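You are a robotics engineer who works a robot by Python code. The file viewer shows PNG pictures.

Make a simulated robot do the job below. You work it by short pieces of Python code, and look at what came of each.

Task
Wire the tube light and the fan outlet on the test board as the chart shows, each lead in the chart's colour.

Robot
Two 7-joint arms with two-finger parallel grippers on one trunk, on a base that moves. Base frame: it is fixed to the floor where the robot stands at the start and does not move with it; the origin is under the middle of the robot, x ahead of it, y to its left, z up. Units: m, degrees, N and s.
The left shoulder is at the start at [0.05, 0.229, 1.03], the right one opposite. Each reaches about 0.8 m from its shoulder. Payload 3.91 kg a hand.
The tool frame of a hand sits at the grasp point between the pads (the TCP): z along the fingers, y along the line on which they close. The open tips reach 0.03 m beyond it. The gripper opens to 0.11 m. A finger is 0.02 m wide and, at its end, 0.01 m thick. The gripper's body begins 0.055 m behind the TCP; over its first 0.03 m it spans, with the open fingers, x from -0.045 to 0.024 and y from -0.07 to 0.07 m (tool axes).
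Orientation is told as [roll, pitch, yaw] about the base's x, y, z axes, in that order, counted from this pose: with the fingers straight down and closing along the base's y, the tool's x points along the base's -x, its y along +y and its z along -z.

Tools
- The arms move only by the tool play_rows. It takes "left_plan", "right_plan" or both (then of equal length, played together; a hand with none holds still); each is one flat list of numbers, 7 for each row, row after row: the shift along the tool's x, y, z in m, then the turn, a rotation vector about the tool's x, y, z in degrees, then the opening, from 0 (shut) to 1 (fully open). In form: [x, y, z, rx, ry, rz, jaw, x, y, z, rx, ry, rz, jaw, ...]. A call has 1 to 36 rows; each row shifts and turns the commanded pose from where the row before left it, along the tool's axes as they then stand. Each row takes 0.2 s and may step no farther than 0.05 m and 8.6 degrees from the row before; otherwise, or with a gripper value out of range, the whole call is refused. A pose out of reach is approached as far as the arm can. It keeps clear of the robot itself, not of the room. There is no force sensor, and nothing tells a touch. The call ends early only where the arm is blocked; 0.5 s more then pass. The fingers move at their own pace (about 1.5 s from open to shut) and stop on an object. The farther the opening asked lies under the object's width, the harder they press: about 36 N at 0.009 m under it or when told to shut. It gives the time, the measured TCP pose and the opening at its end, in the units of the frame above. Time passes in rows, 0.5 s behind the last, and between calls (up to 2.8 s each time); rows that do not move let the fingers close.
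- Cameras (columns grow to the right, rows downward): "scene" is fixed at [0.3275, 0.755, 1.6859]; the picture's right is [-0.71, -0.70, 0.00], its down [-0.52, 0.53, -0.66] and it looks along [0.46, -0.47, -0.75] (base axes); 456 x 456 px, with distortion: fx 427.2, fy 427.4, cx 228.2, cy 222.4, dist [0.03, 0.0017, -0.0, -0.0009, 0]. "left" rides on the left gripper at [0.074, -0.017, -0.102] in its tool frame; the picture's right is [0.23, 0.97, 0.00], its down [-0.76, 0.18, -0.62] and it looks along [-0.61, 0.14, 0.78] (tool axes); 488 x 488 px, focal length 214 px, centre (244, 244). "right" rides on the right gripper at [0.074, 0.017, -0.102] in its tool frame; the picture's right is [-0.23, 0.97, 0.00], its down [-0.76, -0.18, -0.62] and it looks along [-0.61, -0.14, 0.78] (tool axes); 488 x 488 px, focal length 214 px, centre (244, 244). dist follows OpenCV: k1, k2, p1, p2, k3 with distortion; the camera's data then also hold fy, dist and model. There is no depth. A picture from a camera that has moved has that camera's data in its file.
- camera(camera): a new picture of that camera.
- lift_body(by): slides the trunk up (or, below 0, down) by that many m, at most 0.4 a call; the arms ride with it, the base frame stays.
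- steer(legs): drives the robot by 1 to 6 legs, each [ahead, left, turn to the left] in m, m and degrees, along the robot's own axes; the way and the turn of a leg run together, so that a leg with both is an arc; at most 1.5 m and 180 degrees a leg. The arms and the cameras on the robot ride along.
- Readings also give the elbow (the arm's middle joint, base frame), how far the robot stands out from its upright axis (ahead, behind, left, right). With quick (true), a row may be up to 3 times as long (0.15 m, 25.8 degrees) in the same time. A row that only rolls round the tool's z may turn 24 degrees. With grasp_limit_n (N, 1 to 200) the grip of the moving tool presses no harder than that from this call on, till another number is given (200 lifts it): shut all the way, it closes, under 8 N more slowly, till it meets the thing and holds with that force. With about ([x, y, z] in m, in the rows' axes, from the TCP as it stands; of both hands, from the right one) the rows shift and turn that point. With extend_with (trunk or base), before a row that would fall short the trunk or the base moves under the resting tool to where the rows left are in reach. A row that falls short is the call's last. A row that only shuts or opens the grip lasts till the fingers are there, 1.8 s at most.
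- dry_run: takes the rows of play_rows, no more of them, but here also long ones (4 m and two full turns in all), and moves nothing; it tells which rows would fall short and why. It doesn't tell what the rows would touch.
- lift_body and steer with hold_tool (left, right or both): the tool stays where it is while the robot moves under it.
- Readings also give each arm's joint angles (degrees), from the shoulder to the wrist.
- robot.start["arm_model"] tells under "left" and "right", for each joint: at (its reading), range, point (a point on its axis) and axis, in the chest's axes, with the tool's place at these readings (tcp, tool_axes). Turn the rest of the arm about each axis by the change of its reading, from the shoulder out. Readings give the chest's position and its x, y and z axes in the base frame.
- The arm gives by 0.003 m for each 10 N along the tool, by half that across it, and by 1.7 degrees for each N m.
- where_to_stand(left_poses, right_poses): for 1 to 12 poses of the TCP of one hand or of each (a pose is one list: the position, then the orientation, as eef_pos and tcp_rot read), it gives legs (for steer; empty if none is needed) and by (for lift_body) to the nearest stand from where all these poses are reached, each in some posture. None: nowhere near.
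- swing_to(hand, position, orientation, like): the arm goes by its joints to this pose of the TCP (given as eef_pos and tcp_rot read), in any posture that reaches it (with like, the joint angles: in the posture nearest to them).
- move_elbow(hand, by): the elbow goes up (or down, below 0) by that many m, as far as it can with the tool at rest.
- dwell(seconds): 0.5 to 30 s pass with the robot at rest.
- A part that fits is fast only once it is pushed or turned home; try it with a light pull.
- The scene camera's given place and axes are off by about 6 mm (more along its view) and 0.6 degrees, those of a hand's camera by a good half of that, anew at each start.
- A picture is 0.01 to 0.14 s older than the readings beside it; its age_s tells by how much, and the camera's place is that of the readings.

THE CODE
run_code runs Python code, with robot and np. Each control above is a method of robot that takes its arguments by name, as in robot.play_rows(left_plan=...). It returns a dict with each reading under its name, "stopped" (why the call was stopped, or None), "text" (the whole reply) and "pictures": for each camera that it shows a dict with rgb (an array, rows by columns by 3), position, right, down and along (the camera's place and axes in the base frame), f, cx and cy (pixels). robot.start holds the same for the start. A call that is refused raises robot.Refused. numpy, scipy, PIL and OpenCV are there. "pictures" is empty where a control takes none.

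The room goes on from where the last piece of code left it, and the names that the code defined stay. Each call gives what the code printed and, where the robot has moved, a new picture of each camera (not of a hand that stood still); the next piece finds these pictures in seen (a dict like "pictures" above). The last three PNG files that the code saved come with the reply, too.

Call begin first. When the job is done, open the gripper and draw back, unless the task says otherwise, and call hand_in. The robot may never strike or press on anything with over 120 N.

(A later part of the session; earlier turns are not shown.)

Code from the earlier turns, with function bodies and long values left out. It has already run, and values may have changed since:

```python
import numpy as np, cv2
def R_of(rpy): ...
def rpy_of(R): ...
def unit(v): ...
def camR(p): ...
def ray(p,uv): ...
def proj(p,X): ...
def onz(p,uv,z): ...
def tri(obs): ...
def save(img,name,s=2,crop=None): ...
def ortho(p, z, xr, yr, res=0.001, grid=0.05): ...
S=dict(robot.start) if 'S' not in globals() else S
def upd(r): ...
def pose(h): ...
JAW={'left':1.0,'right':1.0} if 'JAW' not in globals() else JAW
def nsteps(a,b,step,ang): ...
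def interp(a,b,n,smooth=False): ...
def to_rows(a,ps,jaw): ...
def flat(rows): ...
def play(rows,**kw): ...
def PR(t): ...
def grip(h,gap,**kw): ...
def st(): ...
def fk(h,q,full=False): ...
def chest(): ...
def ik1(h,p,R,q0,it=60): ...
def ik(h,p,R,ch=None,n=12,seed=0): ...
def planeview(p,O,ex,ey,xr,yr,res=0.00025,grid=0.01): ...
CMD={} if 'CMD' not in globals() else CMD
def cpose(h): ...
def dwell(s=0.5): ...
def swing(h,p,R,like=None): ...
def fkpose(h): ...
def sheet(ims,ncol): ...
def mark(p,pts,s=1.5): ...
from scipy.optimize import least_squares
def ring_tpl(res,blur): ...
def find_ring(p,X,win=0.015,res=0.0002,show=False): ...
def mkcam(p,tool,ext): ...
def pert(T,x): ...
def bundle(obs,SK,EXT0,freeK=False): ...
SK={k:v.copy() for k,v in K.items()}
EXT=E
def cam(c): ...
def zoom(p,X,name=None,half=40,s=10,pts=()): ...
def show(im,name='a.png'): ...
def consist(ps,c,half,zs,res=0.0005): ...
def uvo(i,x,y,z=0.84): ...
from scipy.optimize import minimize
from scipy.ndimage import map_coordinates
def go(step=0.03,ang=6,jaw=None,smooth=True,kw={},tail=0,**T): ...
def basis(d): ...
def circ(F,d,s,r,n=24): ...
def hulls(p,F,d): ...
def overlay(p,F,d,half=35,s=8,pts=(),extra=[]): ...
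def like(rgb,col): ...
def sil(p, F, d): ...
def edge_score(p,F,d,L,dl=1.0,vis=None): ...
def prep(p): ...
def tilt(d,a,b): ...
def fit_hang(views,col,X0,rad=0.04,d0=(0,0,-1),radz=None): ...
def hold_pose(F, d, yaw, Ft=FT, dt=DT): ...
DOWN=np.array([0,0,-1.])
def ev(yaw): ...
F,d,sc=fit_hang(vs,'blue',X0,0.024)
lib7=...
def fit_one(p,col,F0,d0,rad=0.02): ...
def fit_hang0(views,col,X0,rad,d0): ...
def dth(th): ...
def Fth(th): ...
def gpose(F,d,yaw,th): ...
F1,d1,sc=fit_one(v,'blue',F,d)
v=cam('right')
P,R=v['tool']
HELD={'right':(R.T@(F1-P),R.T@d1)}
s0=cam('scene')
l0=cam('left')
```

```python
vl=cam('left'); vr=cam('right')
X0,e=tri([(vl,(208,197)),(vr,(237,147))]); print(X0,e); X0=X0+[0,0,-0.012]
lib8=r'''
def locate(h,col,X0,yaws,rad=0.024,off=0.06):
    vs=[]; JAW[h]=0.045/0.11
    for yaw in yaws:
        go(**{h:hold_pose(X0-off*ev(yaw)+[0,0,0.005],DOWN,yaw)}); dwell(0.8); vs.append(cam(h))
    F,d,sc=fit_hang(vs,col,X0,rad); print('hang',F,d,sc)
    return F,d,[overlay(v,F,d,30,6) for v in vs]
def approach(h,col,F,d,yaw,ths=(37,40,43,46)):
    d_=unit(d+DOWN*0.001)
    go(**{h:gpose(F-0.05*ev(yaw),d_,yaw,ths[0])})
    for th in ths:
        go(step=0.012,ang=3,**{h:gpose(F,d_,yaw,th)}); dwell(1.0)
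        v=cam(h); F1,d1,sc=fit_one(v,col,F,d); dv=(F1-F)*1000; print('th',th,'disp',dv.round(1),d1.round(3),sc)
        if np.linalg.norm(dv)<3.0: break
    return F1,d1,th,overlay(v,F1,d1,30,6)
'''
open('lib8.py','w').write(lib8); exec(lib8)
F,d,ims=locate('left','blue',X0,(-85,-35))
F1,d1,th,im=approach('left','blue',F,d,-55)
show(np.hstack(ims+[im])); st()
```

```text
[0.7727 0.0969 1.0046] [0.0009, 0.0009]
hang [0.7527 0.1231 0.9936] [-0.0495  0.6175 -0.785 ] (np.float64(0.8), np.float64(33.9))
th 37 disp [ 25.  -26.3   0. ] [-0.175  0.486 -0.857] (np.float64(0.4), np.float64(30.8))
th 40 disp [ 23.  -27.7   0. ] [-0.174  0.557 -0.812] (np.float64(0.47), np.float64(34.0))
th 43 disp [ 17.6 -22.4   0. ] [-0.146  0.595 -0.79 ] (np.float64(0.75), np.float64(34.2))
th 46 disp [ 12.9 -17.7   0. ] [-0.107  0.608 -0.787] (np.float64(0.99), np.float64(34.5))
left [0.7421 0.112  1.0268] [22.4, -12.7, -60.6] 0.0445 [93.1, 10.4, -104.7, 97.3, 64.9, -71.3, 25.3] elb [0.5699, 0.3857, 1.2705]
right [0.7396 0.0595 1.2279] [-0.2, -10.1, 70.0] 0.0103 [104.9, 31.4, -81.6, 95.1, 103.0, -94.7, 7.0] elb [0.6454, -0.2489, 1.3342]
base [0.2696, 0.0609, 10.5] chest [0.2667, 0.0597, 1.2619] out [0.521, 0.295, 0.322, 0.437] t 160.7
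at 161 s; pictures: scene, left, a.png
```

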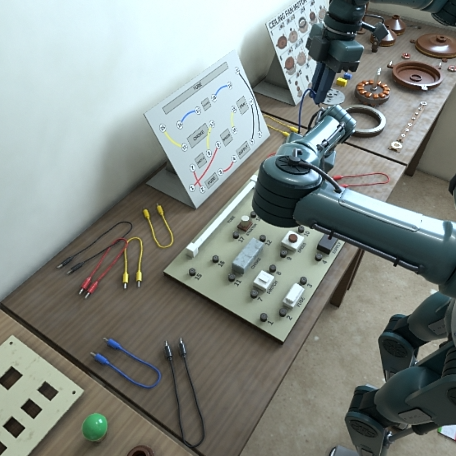

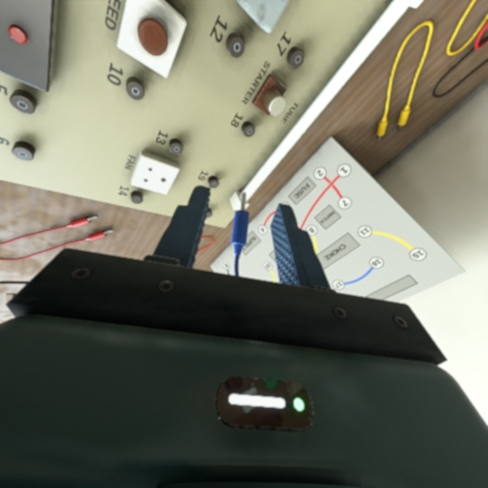

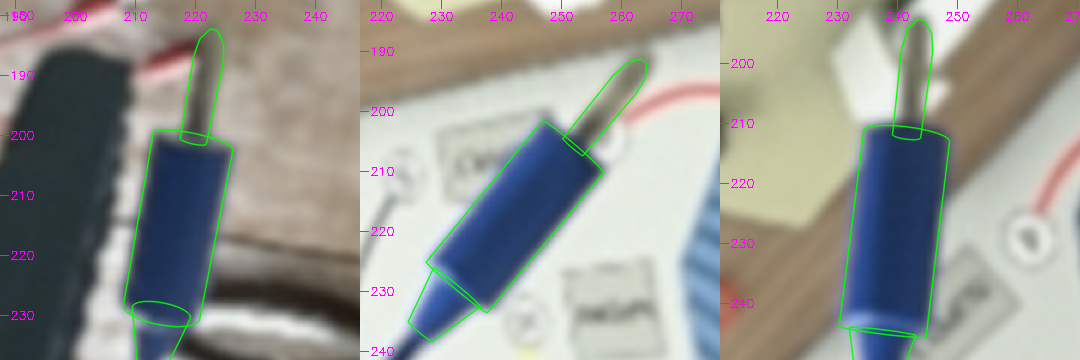

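```python
r=go(left=gpose(F-0.09*ev(-55),DOWN,-55,35))
Pold,Rold=cpose('right')
r=go(right=([0.72,0.15,1.23],[0,-10,-25]),left=([0.68,0.27,1.04],[0,-35,-55]),ang=5); dwell(1.5)
Pn,Rn=cpose('right'); X0=Pn+Rn@Rold.T@(F-Pold); print(X0,Rn@Rold.T@d)
F,d,ims=locate('left','blue',X0,(-85,-35),0.03,0.07)
show(np.hstack(ims)); st()
```

```text
[0.7817 0.1318 0.9936] [ 0.6194 -0.0045 -0.785 ]
hang [0.7836 0.1239 0.9913] [ 0.6147 -0.0149 -0.7886] (np.float64(0.53), np.float64(27.2))
left [0.7155 0.1768 1.0337] [0.3, -35.2, -35.8] 0.0445 [91.2, 35.8, -104.2, 114.7, 60.6, -49.7, 44.6] elb [0.5022, 0.5044, 1.2586]
right [0.7204 0.1503 1.2287] [-0.2, -9.8, -24.9] 0.0103 [114.0, 8.6, -92.0, 81.2, 103.9, -98.5, 107.6] elb [0.6387, -0.1315, 1.3811]
base [0.2696, 0.061, 10.5] chest [0.267, 0.0589, 1.2548] out [0.507, 0.295, 0.459, 0.312] t 174.3
at 174 s; pictures: scene, right, left, a.png
```

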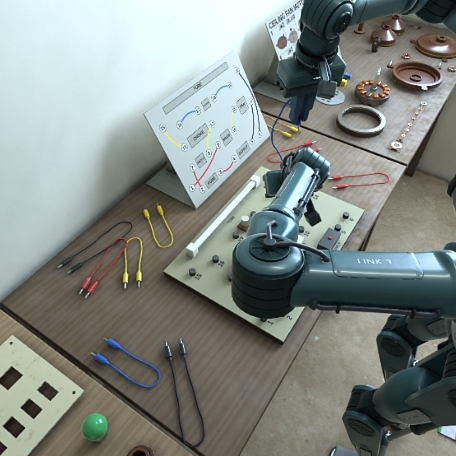

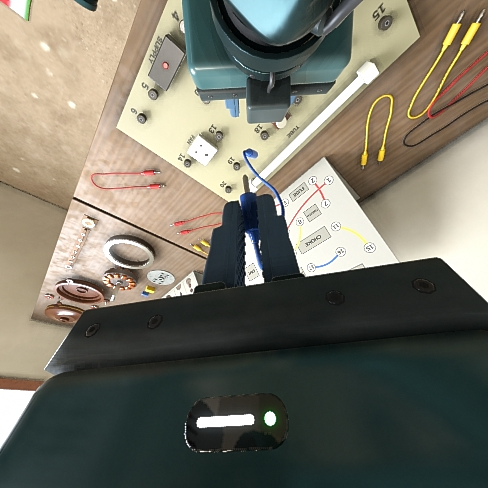

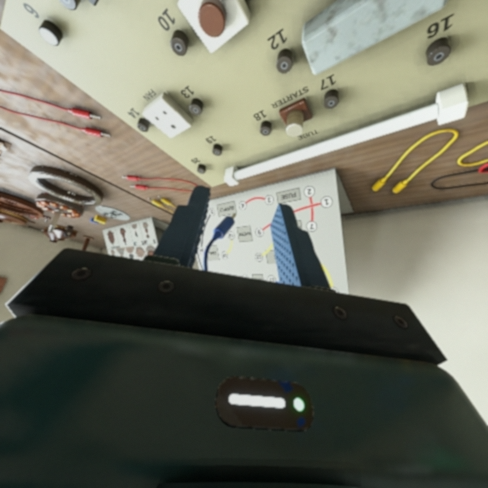

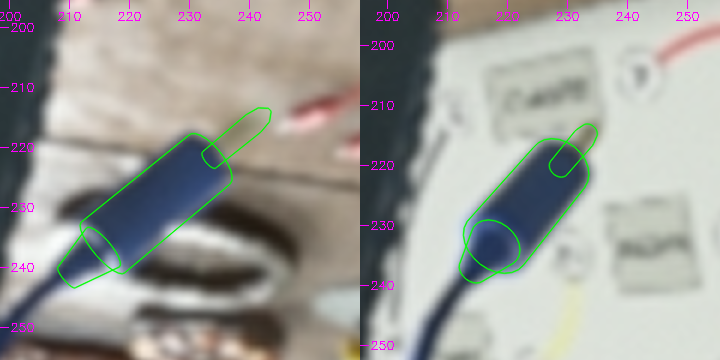

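```python
F1,d1,th,im=approach('left','blue',F,d,-55,ths=(32,))
vr=cam('right')
show(np.hstack([im,overlay(vr,F,d,30,6)])); st()
```

```text
th 32 disp [ 3.  -2.8  0. ] [ 0.639 -0.037 -0.768] (np.float64(0.99), np.float64(31.3))
left [0.7578 0.1308 1.0153] [46.4, -43.0, -90.9] 0.0445 [77.7, 31.6, -104.9, 109.0, 11.8, -36.4, 37.9] elb [0.5102, 0.4869, 1.2023]
right [0.7203 0.1502 1.2284] [-0.2, -9.8, -24.9] 0.0103 [113.3, 8.9, -92.7, 82.2, 103.3, -97.4, 108.2] elb [0.6435, -0.1304, 1.3847]
base [0.2696, 0.061, 10.5] chest [0.2668, 0.06, 1.2645] out [0.541, 0.295, 0.439, 0.314] t 178.6
at 179 s; pictures: scene, left, a.png
```

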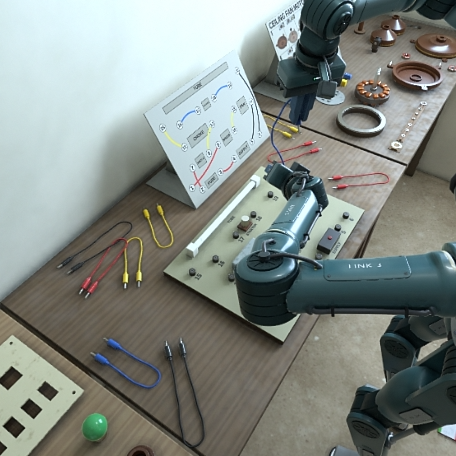

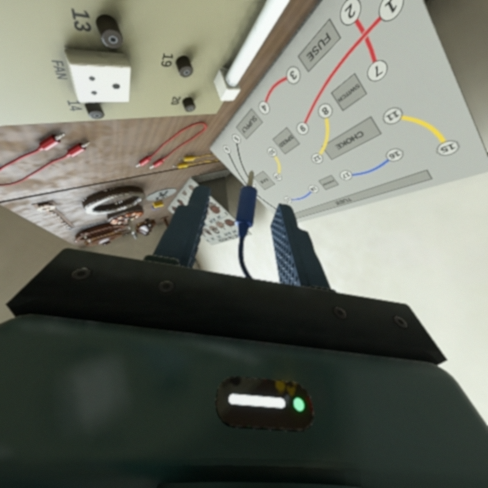

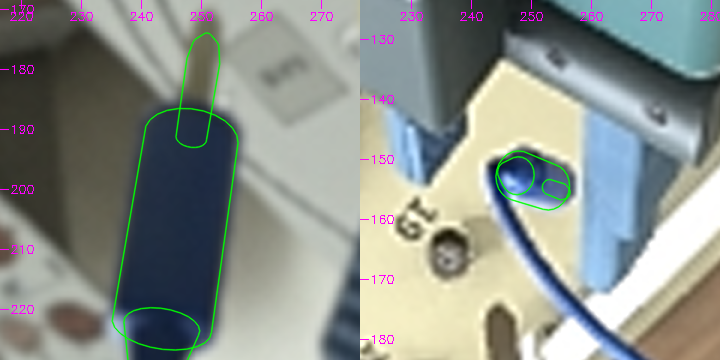

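```python
r=grip('left',0.0); print(S['left_finger_gap'])
P,R=cam('left')['tool']; HELD['left']=(R.T@(F-P),R.T@d); print(HELD)
def hp(h,F,yaw,d=DOWN): return hold_pose(np.array(F,float),d,yaw,*HELD[h])
r=go(left=hp('left',[0.76,0.22,0.99],-40),right=([0.74,0.06,1.17],[0,-15,30]))
r=go(left=hp('left',[0.76,0.20,0.96],-35),right=hp('right',[0.73,0.05,1.05],55))
st()
```

```text
0.0104
{'right': (array([0.0097, 0.0015, 0.0335]), array([ 0.6894, -0.0026,  0.7244])), 'left': (array([0.0109, 0.0016, 0.0348]), array([0.5341, 0.0035, 0.8454]))}
left [0.7522 0.2043 0.9967] [-0.2, -32.2, -35.0] 0.0106 [94.7, 32.2, -114.8, 103.3, 68.4, -39.3, 37.4] elb [0.5137, 0.4892, 1.2737]
right [0.7221 0.0363 1.0805] [-0.2, -43.4, 54.9] 0.0103 [89.8, 56.3, -98.6, 128.0, 58.1, -46.5, 39.8] elb [0.589, -0.3669, 1.2551]
base [0.2696, 0.0609, 10.5] chest [0.2664, 0.0596, 1.2589] out [0.537, 0.295, 0.447, 0.537] t 184.0
at 184 s; pictures: scene, right, left
```

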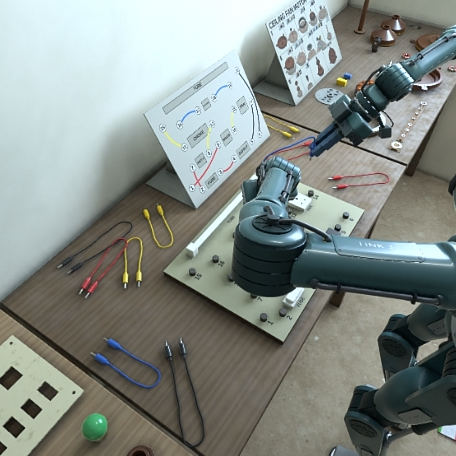

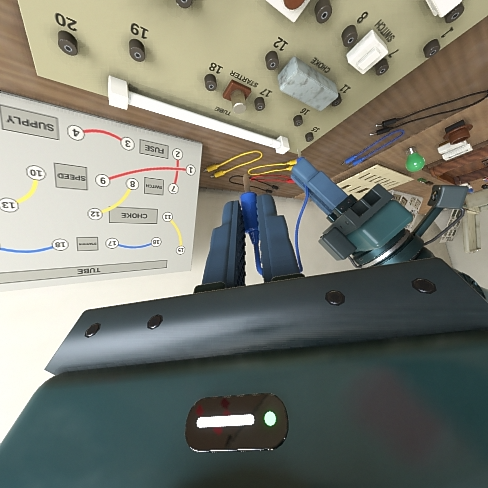

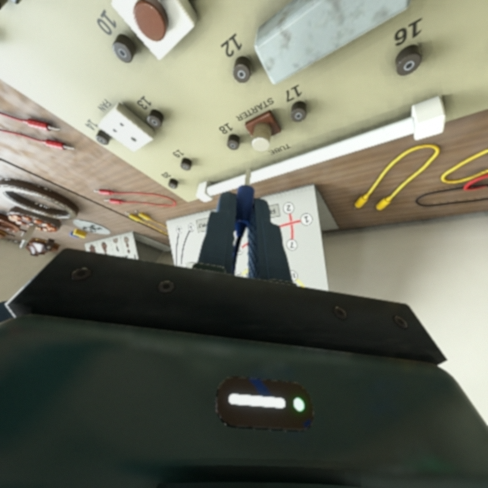

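```python
lib9=r'''
def gboxes(h,gap):
    g=gap/2; cy=0.017 if h=='right' else -0.017
    return np.array([[-.01,.01,g,g+.01,0,.03],[-.01,.01,-g-.01,-g,0,.03],[-.012,.012,g,g+.018,-.055,0],[-.012,.012,-g-.018,-g,-.055,0],
      [-.028,.026,-.07,.07,-.08,-.055],[-.045,-.028,-.025,.025,-.1,-.06],[-.03,.03,-.055,.055,-.115,-.08],[-.04,.04,-.04,.04,-.23,-.115],
      [.068,.103,cy-.02,cy+.02,-.138,-.098],[.03,.07,cy-.012,cy+.012,-.148,-.12]])
def bpts(B,sp=0.005):
    out=[]
    for b in B:
        ax=[np.linspace(b[2*i],b[2*i+1],max(2,int(np.ceil((b[2*i+1]-b[2*i])/sp))+1)) for i in range(3)]
        G=np.stack(np.meshgrid(*ax,indexing='ij'),-1); m=np.ones(G.shape[:3],bool); m[1:-1,1:-1,1:-1]=False; out.append(G[m])
    return np.vstack(out)
def bsdf(B,X):
    c=(B[:,0::2]+B[:,1::2])/2; hh=(B[:,1::2]-B[:,0::2])/2; q=np.abs(X[:,None]-c)-hh
    return (np.linalg.norm(np.maximum(q,0),axis=2)+np.minimum(q.max(2),0)).min(1)
def hclear(TL,TR,gl=0.011,gr=0.011):
    X=bpts(gboxes('left',gl),0.008)@TL[1].T+TL[0]
    return bsdf(gboxes('right',gr),(X-TR[0])@TR[1]).min()
def pathclear(TL,TR,n=8):
    return min(hclear(a,b,max(0.011,JAW['left']*.11),max(0.011,JAW['right']*.11)) for a,b in zip(interp(cpose('left'),TL,n),interp(cpose('right'),TR,n)))
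def hp(h,F,yaw,d=DOWN): return hold_pose(np.array(F,float),d,yaw,*HELD[h])
OTHER={'left':'right','right':'left'}
def refine(p,skip=(),thr=0.72,verbose=True):
    # camera pose from the socket rings, with the arm's reading as the prior
    T0=p['tool']; q=p; h=p['hand']
    ob=[(k,o[0]) for k in SK if k not in skip and k not in USED for o in [find_ring(p,SK[k],0.003)] if o and o[1]>thr]
    if ob:
        X=np.array([SK[k] for k,_ in ob]); U=np.array([u for _,u in ob])
        f=lambda x:np.r_[((proj(mkcam(p,pert(T0,x),EXT[h]),X)-U)/0.15).ravel(),x/np.array([.0006]*3+[.0012]*3)]
        s=least_squares(f,np.zeros(6),x_scale=1e-3,loss='soft_l1',f_scale=2.5); q=mkcam(p,pert(T0,s.x),EXT[h])
        if verbose: print('  refine',h,[k for k,_ in ob],(s.x[:3]*1000).round(1),'res',np.abs(proj(q,X)-U).max().round(2))
    q['rings']=dict(ob); return q
USED=set() if 'USED' not in globals() else USED
def visfn(h,T,gap=0.011):
    B=gboxes(h,gap)[:4].copy(); B[:,0::2]-=0.0004; B[:,1::2]+=0.0004
    def vis(p,X):
        o=(p['position']-T[0])@T[1]; x=(X-T[0])@T[1]; dd=o-x; dd[np.abs(dd)<1e-9]=1e-9
        t0=(B[None,:,0::2]-x[:,None])/dd[:,None]; t1=(B[None,:,1::2]-x[:,None])/dd[:,None]
        lo=np.minimum(t0,t1).max(2); hi=np.maximum(t0,t1).min(2)
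        return ~((hi>np.maximum(lo,0))&(lo<1)).any(1)
    return vis
def fingers(p,h,T,gap=0.011):
    out=[]
    for b in gboxes(h,gap)[:2]:
        X=np.array([[x,y,z] for x in b[0:2] for y in b[2:4] for z in b[4:6]])@T[1].T+T[0]
        out.append(cv2.convexHull(proj(p,X).astype(np.float32))[:,0])
    return out
def fit_held(h,own,oth,col):
    T=own['tool']; Ft,dt=HELD[h]; th=np.arctan2(dt[0],dt[2]); views=[prep(own),prep(oth)]; Ls=[like(p['rgb'],col) for p in views]; vis=visfn(h,T)
    def un(x):
        t=th+x[3]*0.035; return np.array([Ft[0]+x[0]*.001,YC[h]+x[1]*.001,Ft[2]+x[2]*.001]),np.array([np.sin(t),0,np.cos(t)])
    def W(x):
        a,b=un(x); return T[0]+T[1]@a,T[1]@b
    best=None; rs=np.random.RandomState(0)
    for tr in range(5):
        x=np.zeros(4) if tr==0 else rs.randn(4)*[1.2,0.2,1.2,1]
        for dl in(1.6,0.9):
            ms=[vis(p,sil(p,*W(x))[0]) for p in views]
            f=lambda y:-sum(edge_score(p,*W(y),L,dl,lambda *_:m) for p,L,m in zip(views,Ls,ms))+y[1]**2+0.03*(y[0]**2+y[2]**2+y[3]**2)
            s=minimize(f,x,method='Nelder-Mead',options=dict(initial_simplex=x+np.r_[np.zeros((1,4)),np.eye(4)*dl*0.5],xatol=0.02,fatol=0.01,maxfev=250)); x=s.x
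        if best is None or s.fun<best.fun: best=s
    a,b=un(best.x); print('held',h,a,'th',np.degrees(np.arctan2(b[0],b[2])).round(1),'change',best.x.round(2),'score',round(-best.fun,1))
    F,d=W(best.x)
    return (a,b),[overlay(own,F,d,32,7),overlay(oth,F,d,28,8,extra=fingers(oth,h,T))]
YC={'left':0.0,'right':0.0} if 'YC' not in globals() else YC
def present(h,F,yaw):
    # hand h holds its plug at F; the other hand looks from the side
    o=OTHER[h]; sg=1 if h=='left' else -1; yo=yaw+sg*80
    Fo=np.array(F)-0.03*ev(yo)+0.04*ev(yaw)+[0,0,0.06]
    return {h:hp(h,F,yaw),o:hp(o,Fo,yo)}
'''
open('lib9.py','w').write(lib9); exec(lib9)
T=present('left',[0.74,0.15,0.92],-30); print(hclear(T['left'],T['right']),pathclear(T['left'],T['right']))
T2=present('right',[0.74,0.11,0.92],55); print(hclear(T2['left'],T2['right']))
if pathclear(T['left'],T['right'])>0.012:
    go(**T,tail=2); dwell(0.5); own=refine(cam('left')); oth=refine(cam('right'))
    H,ims=fit_held('left',own,oth,'blue'); show(np.hstack(ims)); st()
```

```text
0.0023398333140983406 0.0023398333140983484
0.021823714530398886
at 184 s; pictures: none, as the robot has not moved
```

```python
lib10=r'''
def vcam(h,T): return mkcam({'hand':h},T,EXT[h])
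def present(h,F,yaw,dy=80,cl=0.02):
    o=OTHER[h]; sg=1 if h=='left' else -1; yo=yaw+sg*dy; F=np.array(F,float); Th=hp(h,F,yaw); c=[]
    for a in(0.0,0.015,0.03):
        for b in(0.03,0.045,0.06,0.075):
            for z in(0.03,0.045,0.06,0.075,0.09):
                To=hp(o,F-a*ev(yo)+b*ev(yaw)+[0,0,z],yo); p=vcam(o,To); u=proj(p,np.array([F-0.035*DOWN,F+0.015*DOWN]))
                if u[:,1].min()>25 and (u[:,1].max()<165 or (u[:,1].max()<240 and np.abs(u[:,0]-244).min()>55)): c.append((np.linalg.norm(p['position']-F),To))
    for _,To in sorted(c,key=lambda t:t[0]):
        T={h:Th,o:To}
        if hclear(T['left'],T['right'])>cl: return T
def go2(T,cl=0.012,**k):
    c=pathclear(T.get('left',cpose('left')),T.get('right',cpose('right')))
    if c<cl: raise RuntimeError('hands too close on the way %.3f'%c)
    return go(**T,**k)
'''
open('lib10.py','w').write(lib10); exec(lib10)
T=present('left',[0.74,0.15,0.92],-30); print(T['right'][0])
go2(T,tail=2); dwell(0.5); own=refine(cam('left')); oth=refine(cam('right'))
H,ims=fit_held('left',own,oth,'blue'); show(np.hstack(ims)); st()
```

```text
[0.7958 0.0992 1.0259]
  refine left [10, 12, 13, 16, 17] [ 0.3 -0.3 -0.7] res 0.09
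  refine right [18] [-0.  -0.6 -0.3] res 0.03
held left [ 0.0114 -0.0004  0.0346] th 39.7 change [ 0.53 -0.4  -0.13  3.7 ] score 16.5
left [0.7317 0.1517 0.9571] [-0.2, -32.0, -30.0] 0.0106 [86.2, 24.6, -113.0, 103.6, 51.2, -45.5, 57.7] elb [0.5334, 0.4569, 1.2383]
right [0.7967 0.0998 1.0235] [0.1, -43.5, 49.8] 0.0103 [81.6, 38.7, -98.4, 105.9, 50.1, -43.2, 44.9] elb [0.635, -0.2855, 1.2236]
base [0.2696, 0.061, 10.5] chest [0.266, 0.0592, 1.2645] out [0.558, 0.295, 0.406, 0.47] t 185.9
at 186 s; pictures: scene, right, left, a.png
```

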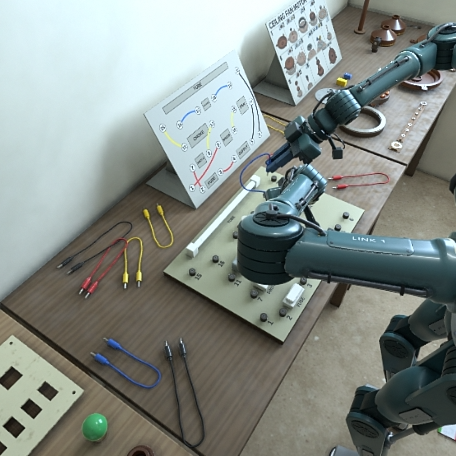

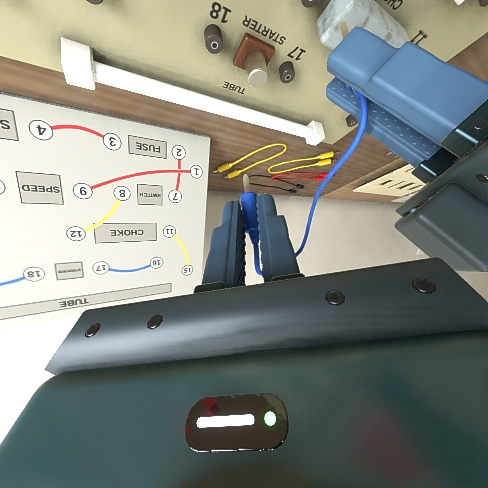

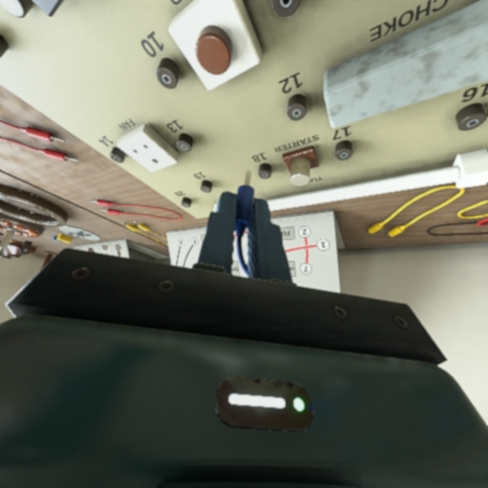

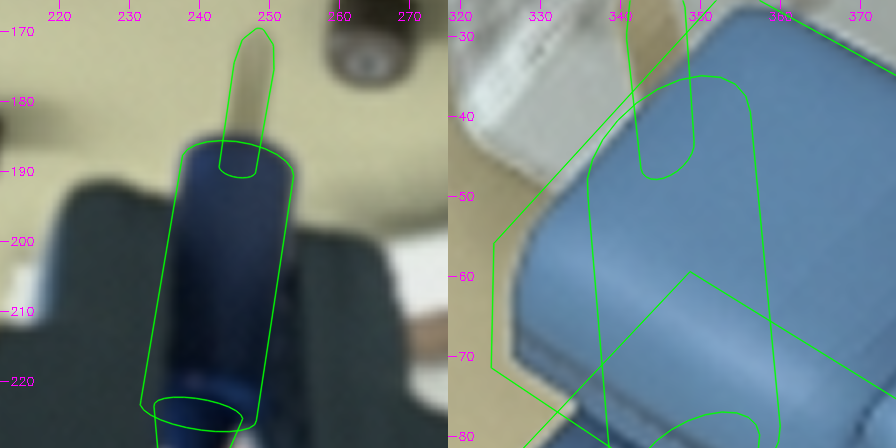

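```python
lib10=lib10+r'''
def present(h,F,yaw,dy=85,cl=0.02,pit=-68):
    o=OTHER[h]; sg=1 if h=='left' else -1; yo=yaw+sg*dy; F=np.array(F,float); Th=hp(h,F,yaw); c=[]; Ro=R_of([0,pit,yo])
    for a in(0.13,0.145,0.16,0.175,0.19):
        for b in(0.03,0.045,0.06):
            for z in(0.015,0.03):
                To=(F-a*ev(yo)+b*ev(yaw)+[0,0,z]-Ro@EXT[o][0],Ro); p=vcam(o,To); u=proj(p,np.array([F-0.04*DOWN,F+0.015*DOWN]))
                if u[:,1].min()>25 and (u[:,1].max()<165 or (u[:,1].max()<240 and np.abs(u[:,0]-244).min()>50)): c.append((np.linalg.norm(p['position']-F)+0.3*b,To))
    for _,To in sorted(c,key=lambda t:t[0]):
        T={h:Th,o:To}
        if hclear(T['left'],T['right'])>cl: return T
'''
open('lib10.py','w').write(lib10); exec(lib10)
T=present('left',[0.76,0.15,0.93],-30); print(T['right'][0],ik('right',*T['right'],n=1))
go2({'right':([0.77,0.05,1.04],[0,-55,52])})
go2(T,tail=2); dwell(0.5); own=refine(cam('left')); oth=refine(cam('right'))
H,ims=fit_held('left',own,oth,'blue'); show(np.hstack(ims)); st()
```

```text
[0.7648 0.0814 0.9898] [(33.0, array([ 48.,  48., -78., 111.,   6., -22.,  56.]), array([ 0.562, -0.34 ,  1.119]))]
Traceback (most recent call last):
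  File "code37", line 16, in <module>
    go2({'right':([0.77,0.05,1.04],[0,-55,52])})
    ~~~^^^^^^^^^^^^^^^^^^^^^^^^^^^^^^^^^^^^^^^^^
ValueError: Expected `matrix` to have shape (3, 3) or (N, 3, 3), got (3,)
at 186 s; pictures: none, as the robot has not moved
```

```python
lib10=lib10+r'''
def go2(T,cl=0.012,**k):
    T={h:PR(t) for h,t in T.items()}
    c=pathclear(T.get('left',cpose('left')),T.get('right',cpose('right')))
    if c<cl: raise RuntimeError('hands too close on the way %.3f'%c)
    return go(**T,**k)
'''
open('lib10.py','w').write(lib10); exec(lib10)
go2({'right':([0.77,0.05,1.04],[0,-55,52])})
go2(T,tail=2); dwell(0.5); own=refine(cam('left')); oth=refine(cam('right'))
H,ims=fit_held('left',own,oth,'blue'); show(np.hstack(ims)); st()
```

```text
refine left [10, 12, 13, 17] [ 0.8 -0.4  0.1] res 0.16
  refine right [18] [ 0.3 -0.3 -0. ] res 0.02
held left [ 0.0121 -0.0005  0.0331] th 36.5 change [ 1.24 -0.48 -1.72  2.12] score 30.1
left [0.7516 0.1531 0.9664] [-0.2, -32.0, -30.0] 0.0105 [87.5, 23.4, -112.3, 99.8, 56.1, -44.3, 53.2] elb [0.5396, 0.451, 1.2421]
right [0.7641 0.0804 0.9876] [-1.0, -68.0, 55.7] 0.0103 [49.5, 48.6, -80.7, 110.8, 2.1, -21.5, 60.3] elb [0.5675, -0.3401, 1.124]
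base [0.2696, 0.061, 10.5] chest [0.266, 0.0592, 1.2645] out [0.527, 0.295, 0.4, 0.512] t 188.6
at 189 s; pictures: scene, right, left, a.png
```

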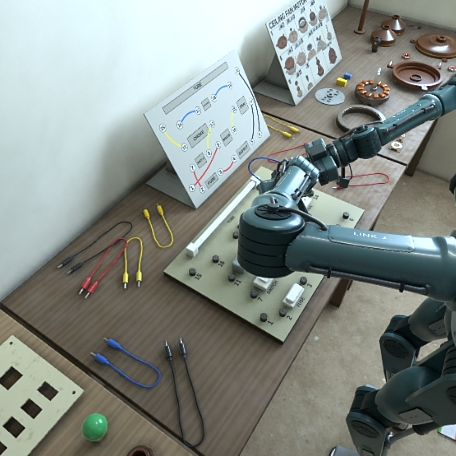

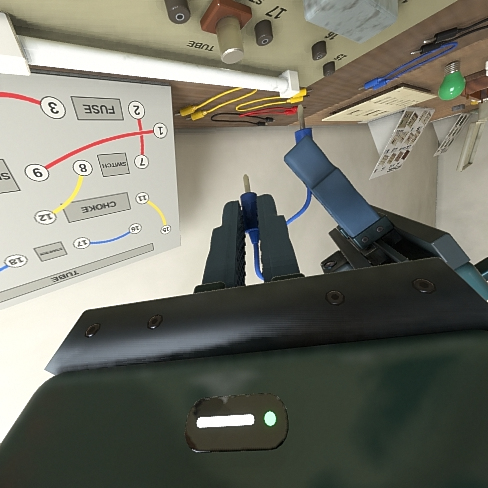

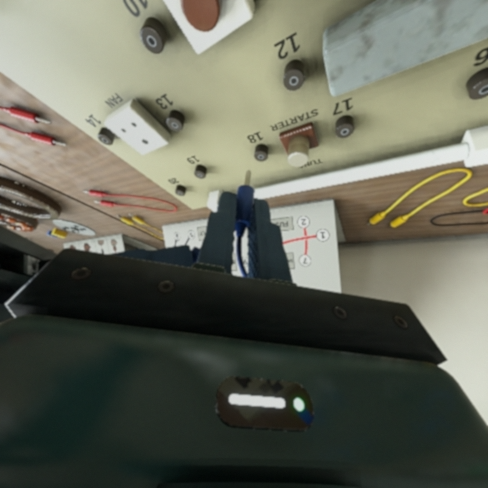

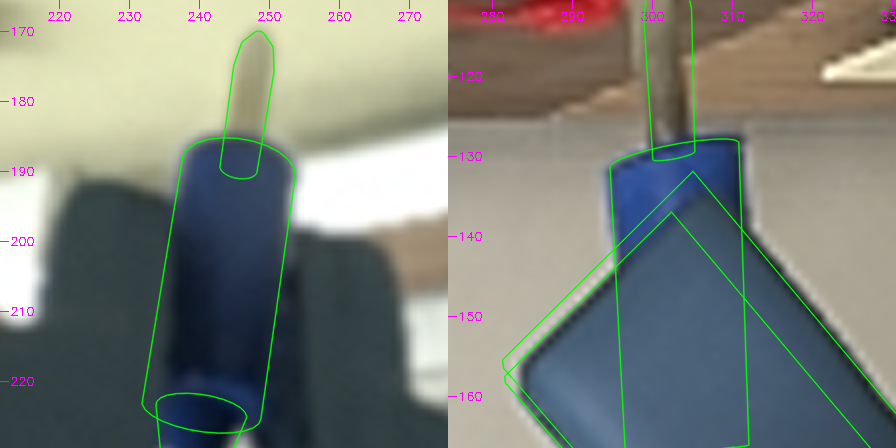

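```python
RB=0.0059
H,ims=fit_held('left',own,oth,'blue')
T=own['tool']; F,d=T[0]+T[1]@H[0],T[1]@H[1]
im=overlay(oth,F,d,48,9,extra=fingers(oth,'left',T))
show(np.hstack([im,zoom(oth,np.round(proj(oth,F-0.006*d)),None,48,9)]))
```

```text
held left [ 0.0118 -0.0005  0.0332] th 33.0 change [ 0.94 -0.54 -1.6   0.35] score 25.8
at 189 s; pictures: a.png
```

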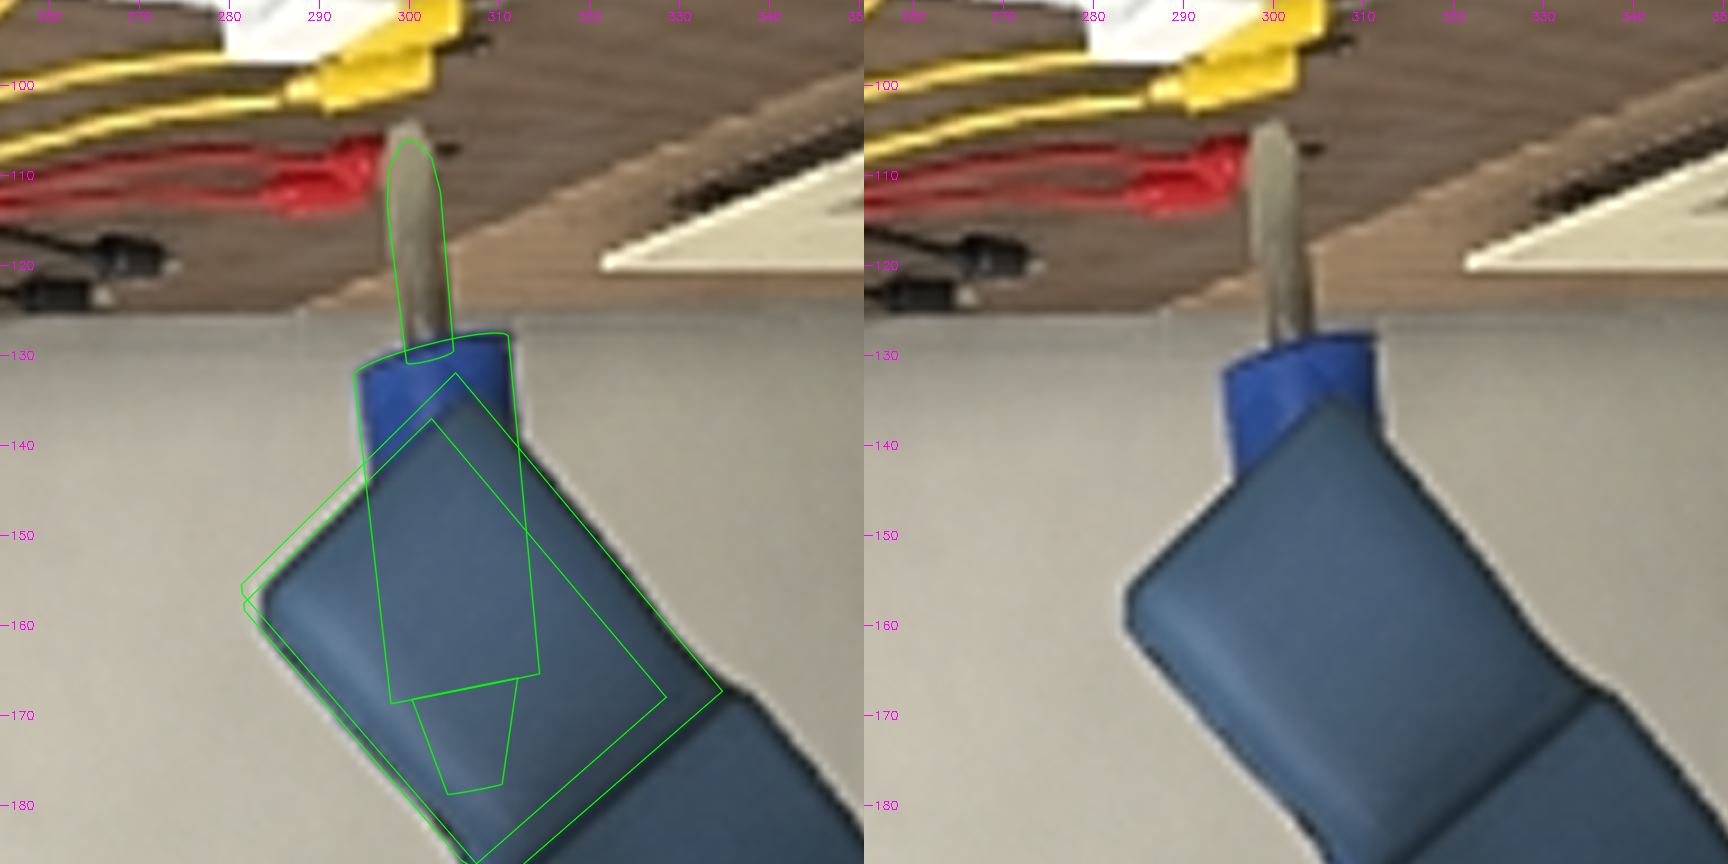

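```python
LP=0.016
src=lib9.replace("+y[1]**2+0.03*(y[0]**2+y[2]**2+y[3]**2)","+0.7*y[1]**2+0.03*(y[0]**2+y[2]**2)+0.6*y[3]**2").replace("[overlay(own,F,d,32,7),overlay(oth,F,d,28,8,extra=fingers(oth,h,T))]","[overlay(own,F+0.008*d,d,28,8),overlay(oth,F+0.008*d,d,28,8,extra=fingers(oth,h,T))]")
lib9=src[:src.index('def present')]; open('lib9.py','w').write(lib9); exec(lib9)
H,ims=fit_held('left',own,oth,'blue'); HELD['left']=H
lib11=r'''
BY=np.radians(10.85); BR=np.array([[np.cos(BY),-np.sin(BY),0],[np.sin(BY),np.cos(BY),0],[0,0,1]])
def bbox(c,dx,dy,top):
    u=np.array([c[0],c[1],0])@BR; return [u[0]-dx/2,u[0]+dx/2,u[1]-dy/2,u[1]+dy/2,0.7,top]
COMP=[bbox((0.5906,0.257),.036,.068,.842),bbox((0.628,0.0635),.042,.08,.845),bbox((0.6685,0.2745),.042,.046,.842),bbox((0.6967,0.1275),.052,.054,.84),
      bbox((0.7445,0.2485),.036,.104,.846),bbox((0.772,0.0),.052,.052,.834),bbox((0.825,0.1725),.024,.024,.851),bbox((0.885,0.185),.03,.34,.848),bbox((0.74,0.16),2,2,.819)]
def bclear(h,T,k=None,gap=0.02,cab=0.0):
    B=COMP+[bbox(SK[j],.016,.016,.831) for j in SK if j!=k]+[bbox(SK[j],.012,.012,.865+cab) for j in USED if j!=k]
    X=bpts(gboxes(h,gap),0.006)@T[1].T+T[0]
    return bsdf(np.array(B),X@BR).min()
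def options(h,k,yaws):
    for y in yaws:
        T=hp(h,SK[k],y); s=ik(h,*T,n=1)
        print(h,k,'yaw',y,'clear %.0f / with cables %.0f'%(bclear(h,T,k)*1000,bclear(h,T,k,cab=0.04)*1000),s[0][:2] if s else None)
'''
open('lib11.py','w').write(lib11); exec(lib11)
go2({'right':hp('right',[0.76,0.03,0.97],55),'left':hp('left',[0.75,0.19,0.98],-30)})
T=present('right',[0.76,0.09,0.93],52); go2(T,tail=2); dwell(0.5); own=refine(cam('right')); oth=refine(cam('left'))
H,ims2=fit_held('right',own,oth,'blue'); show(np.hstack(ims+ims2)); st()
HELD['right']=H
options('left',18,(-60,-40,-20,0)); options('right',19,(20,40,60,80))
```

```text
held left [ 0.0118 -0.0006  0.0332] th 32.2 change [ 0.96 -0.57 -1.54 -0.02] score 26.9
  refine right [9, 12, 13, 18, 19, 20] [0.4 0.2 0.6] res 0.11
held right [0.0072 0.0007 0.0369] th 40.5 change [-2.48  0.73  3.44 -1.55] score 33.4
left [0.798  0.1553 0.9731] [0.5, -68.2, -33.6] 0.0103 [57.8, 32.2, -88.9, 95.9, -3.5, -23.8, 71.0] elb [0.4733, 0.4809, 1.12]
right [0.751  0.0737 0.9584] [-0.1, -43.9, 52.0] 0.0103 [74.0, 43.2, -103.4, 111.4, 33.9, -38.7, 53.0] elb [0.6199, -0.3072, 1.1925]
base [0.2696, 0.061, 10.5] chest [0.2664, 0.0594, 1.2643] out [0.573, 0.295, 0.437, 0.491] t 192.3
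left 18 yaw -60 clear 12 / with cables 12 (26.0, array([  78.,    5., -121.,   53.,  -55.,   29.,  138.]))
left 18 yaw -40 clear 8 / with cables 8 (34.0, array([ 62.,  11., -90.,  63.,  64., -41.,   6.]))
left 18 yaw -20 clear 8 / with cables 8 (32.0, array([ 59.,   9., -86.,  67.,  42., -50.,  38.]))
left 18 yaw 0 clear 8 / with cables 8 (27.0, array([ 56.,   4., -83.,  65.,  29., -61.,  61.]))
right 19 yaw 20 clear 15 / with cables 15 (55.0, array([ 49.,  34., -79.,  89.,  19., -52.,  63.]))
right 19 yaw 40 clear 15 / with cables 15 (58.0, array([ 53.,  39., -84.,  86.,  38., -35.,  36.]))
right 19 yaw 60 clear 15 / with cables 15 (6.0, array([  88.,   28., -141.,   78.,   40.,    3.,   59.]))
right 19 yaw 80 clear 15 / with cables 15 (32.0, array([  74.,   33., -115.,   64.,  -38.,   29.,  105.]))
at 192 s; pictures: scene, right, left, a.png
```

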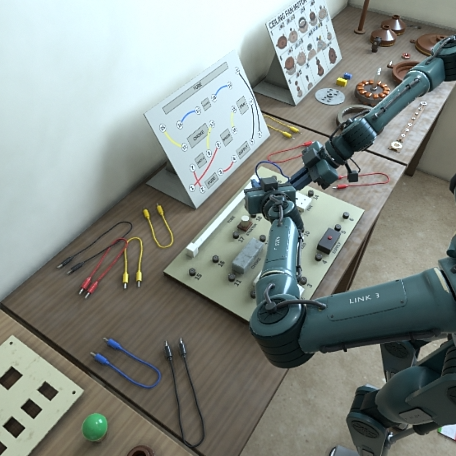

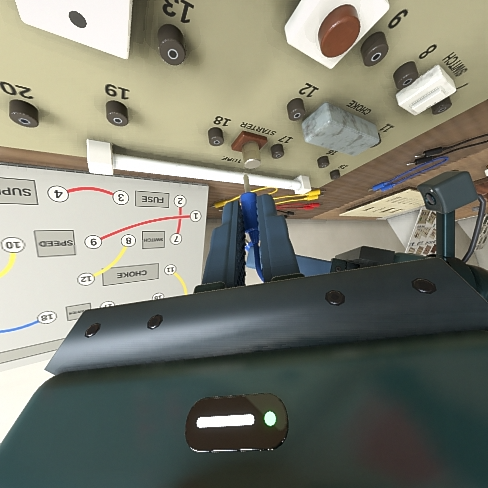

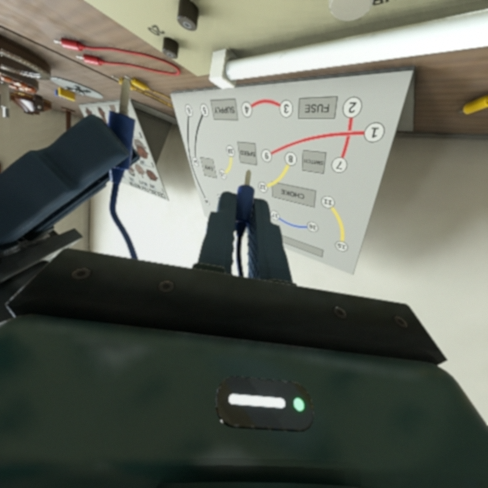

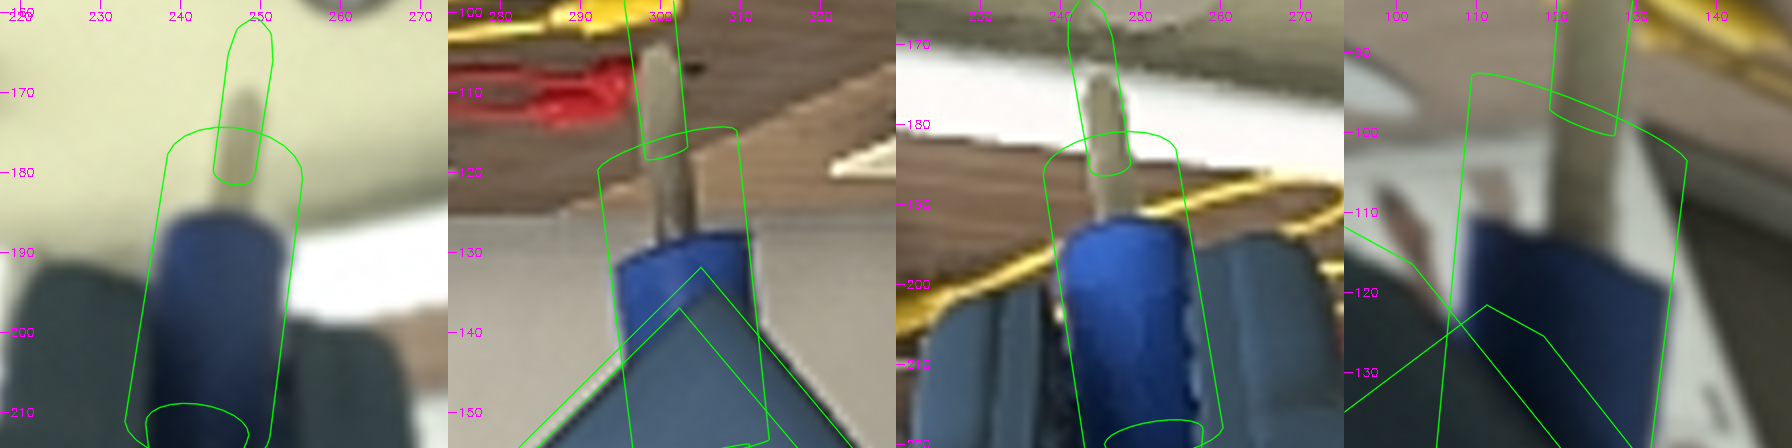

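```python
lib11+=r'''
def overlay(p,F,d,half=35,s=8,pts=(),extra=[],cen=-0.006):
    u=np.round(proj(p,F+cen*d)).astype(int); im=zoom(p,u,None,half,s,pts); o=u-half
    for h in list(hulls(p,F,d))+list(extra):
        cv2.polylines(im,[np.round(((h-o+0.5)*s-0.5)*16).astype(np.int32)],True,(0,255,0),1,cv2.LINE_AA,4)
    return im
'''
open('lib11.py','w').write(lib11); exec(lib11)
lib9=lib9.replace("[overlay(own,F+0.008*d,d,28,8),overlay(oth,F+0.008*d,d,28,8,extra=fingers(oth,h,T))]","[overlay(own,F,d,30,7,cen=0.002),overlay(oth,F,d,42,5,extra=fingers(oth,h,T),cen=-0.003)]"); open('lib9.py','w').write(lib9); exec(lib9)
T=own['tool']; F,d=T[0]+T[1]@H[0],T[1]@H[1]
show(np.hstack([overlay(own,F,d,35,10),overlay(oth,F,d,70,5,extra=fingers(oth,'right',T))]))
print(oth['tool'][0]-oth['cmd'][0],own['tool'][0]-own['cmd'][0], oth['read'][0]-oth['fk'][0])
```

```text
[-0.001  -0.0004  0.0007] [ 0.0002 -0.0023 -0.0021] [0.0007 0.0009 0.    ]
at 192 s; pictures: a.png
```

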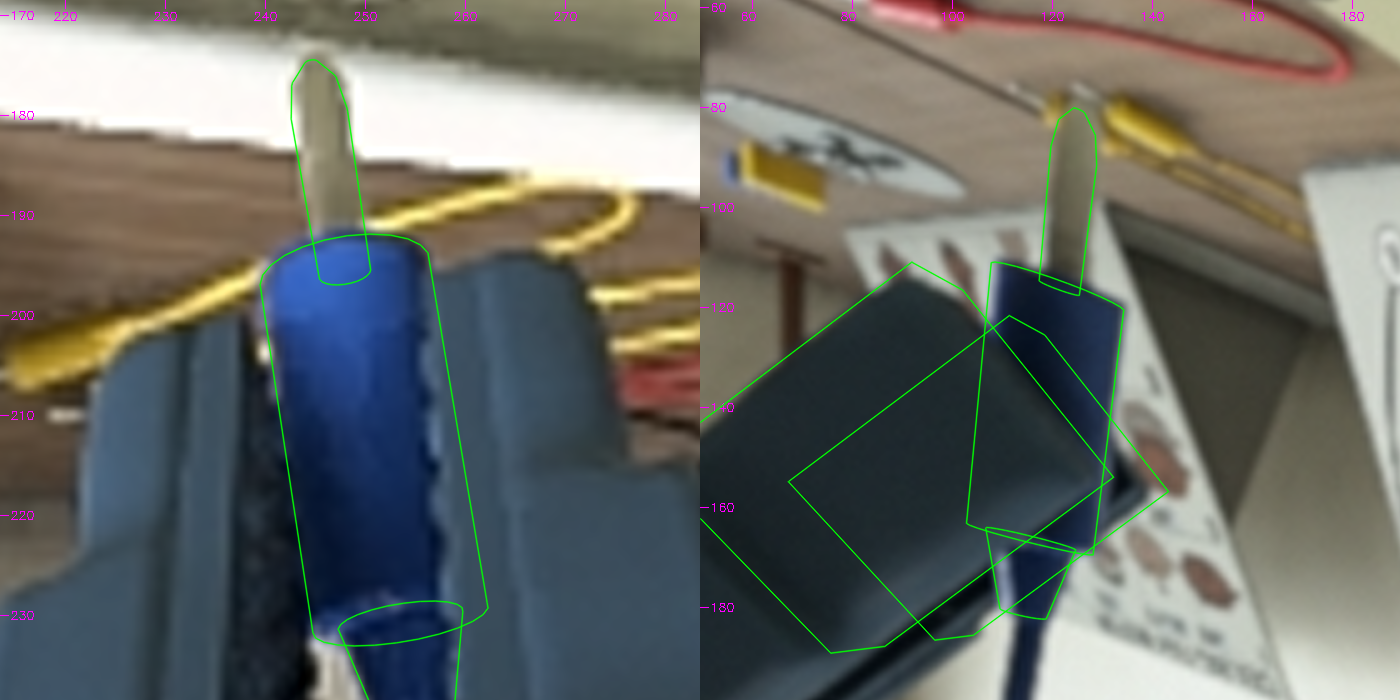

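```python
lib12=r'''
UP=np.array([0,0,1.])
def shift(h,dv,**k):
    P,R=cpose(h); return go(**{h:(P+np.array(dv,float),R)},**k)
def sync(h,p=None):
    P,R=cpose(h); T=(p or cam(h))['tool']; CMD[h]=(T[0].copy(),T[1].copy())
def plug_now(h,p):
    T=p['tool']; return T[0]+T[1]@HELD[h][0],T[1]@HELD[h][1]
def sockpts(k): return [SK[k]]+list(circ(SK[k],UP,0,0.0027,8))
def look(h,k,oth=False,name=None):
    dwell(0.5); p=refine(cam(h),skip=(k,)); F,d=plug_now(h,p); tip=F+LP*d
    print('  tip-socket mm',((tip-SK[k])*1000).round(2),'F height',round((F[2]-SK[k][2])*1000,2),'d',d.round(3),'tool-cmd',((p['tool'][0]-cpose(h)[0])*1000).round(1),'gap',S[h+'_finger_gap'])
    ims=[overlay(p,F,d,30,8,pts=sockpts(k),cen=0.012)]
    if oth:
        q=refine(cam(OTHER[h]),skip=(k,)); ims.append(overlay(q,F,d,30,8,pts=sockpts(k),cen=0.012))
    return p,F,d,ims
'''
open('lib12.py','w').write(lib12); exec(lib12)
sync('right',own)
k=19
TR=hp('right',SK[k]+[0,0,0.06],45); TL=hp('left',SK[k]-0.04*ev(-35)+0.06*ev(45)+[0,0,0.11],-35)
go2({'right':hp('right',[0.78,0.04,0.93],48),'left':hp('left',[0.81,0.17,0.95],-35)})
go2({'right':TR,'left':TL})
TR=hp('right',SK[k]+[0,0,0.026],45); TL=hp('left',SK[k]-0.04*ev(-35)+0.06*ev(45)+[0,0,0.06],-35)
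print(hclear(TL,TR),bclear('left',TL))
go2({'right':TR,'left':TL},step=0.015)
p,F,d,ims=look('right',k,True); show(np.hstack(ims)); st()
```

```text
0.0174974808381354 0.047484525598797005
  refine right [13, 20] [-0.3 -0.6  0.2] res 0.04
  tip-socket mm [-0.61  0.16  9.6 ] F height 25.6 d [-0.008 -0.004 -1.   ] tool-cmd [-0.2  0.4 -0.2] gap 0.0103
  refine left [18] [ 0.3 -0.3  0.2] res 0.01
left [0.8537 0.1053 0.9254] [-0.1, -32.4, -35.4] 0.0104 [85.7, 1.6, -121.5, 61.3, 89.6, -29.0, 20.9] elb [0.5765, 0.344, 1.2321]
right [0.8387 0.0231 0.8889] [0.2, -40.0, 45.0] 0.0103 [72.4, 39.7, -107.7, 88.2, 46.1, -26.0, 42.6] elb [0.6249, -0.2927, 1.1849]
base [0.2696, 0.0609, 10.5] chest [0.2669, 0.0607, 1.2645] out [0.62, 0.295, 0.295, 0.483] t 196.9
at 197 s; pictures: scene, right, left, a.png
```

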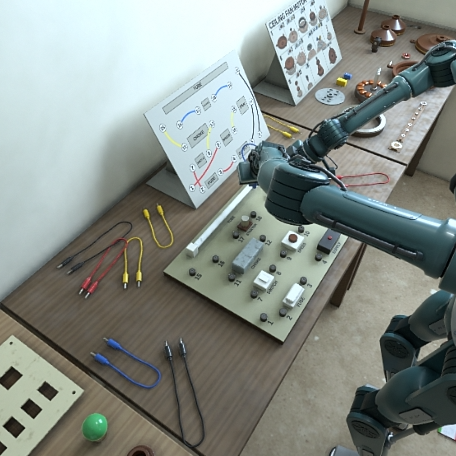

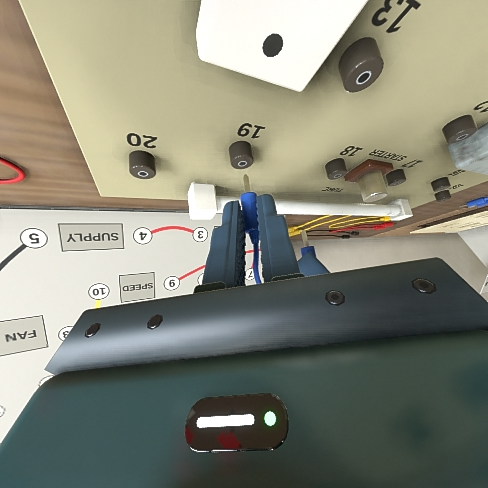

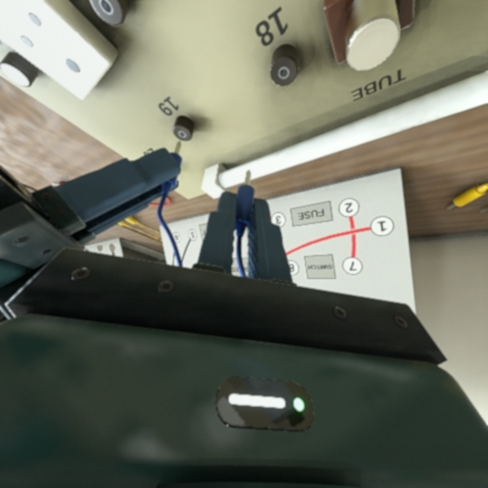

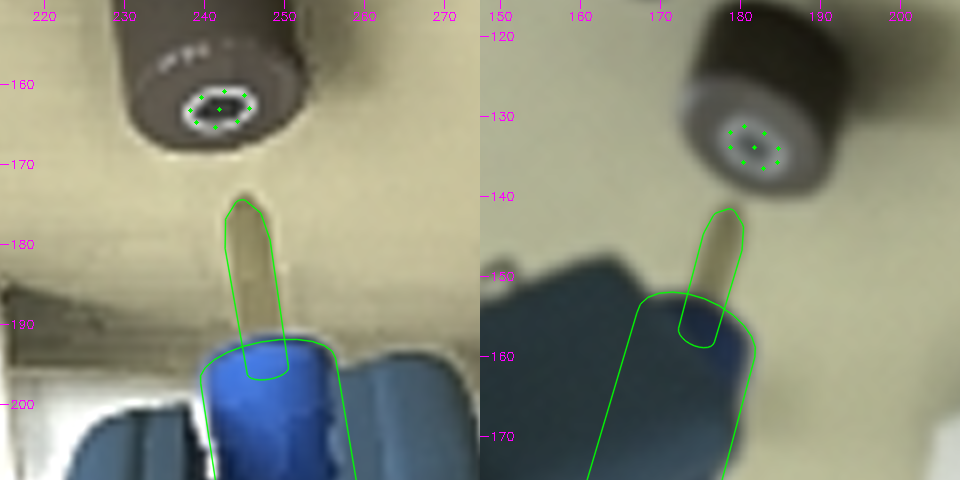

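```python
def err(k,F,d): return (F+LP*d-SK[k])
e=err(k,F,d); shift('right',[-e[0],-e[1],0.003-e[2]],step=0.004)
p,F,d,im1=look('right',k,True)
e=err(k,F,d); shift('right',[-e[0],-e[1],0],step=0.004); shift('right',[0,0,-0.004-e[2]],step=0.002)
p,F,d,im2=look('right',k,True)
show(np.vstack([np.hstack(im1),np.hstack(im2)]))
```

```text
refine right [13, 20] [-0.7 -0.2  0.3] res 0.02
  tip-socket mm [0.01 0.69 3.33] F height 19.33 d [-0.008 -0.004 -1.   ] tool-cmd [-0.2  1.   0.1] gap 0.0103
  refine left [18] [ 0.3 -0.3  0.3] res 0.01
  refine right [13, 20] [-0.2 -0.1 -0.1] res 0.03
  tip-socket mm [ 0.04 -0.33 -3.79] F height 12.21 d [-0.003 -0.001 -1.   ] tool-cmd [-0.4  0.6  0.2] gap 0.0103
  refine left [18] [ 0.3 -0.3  0.2] res 0.01
at 201 s; pictures: scene, right, a.png
```

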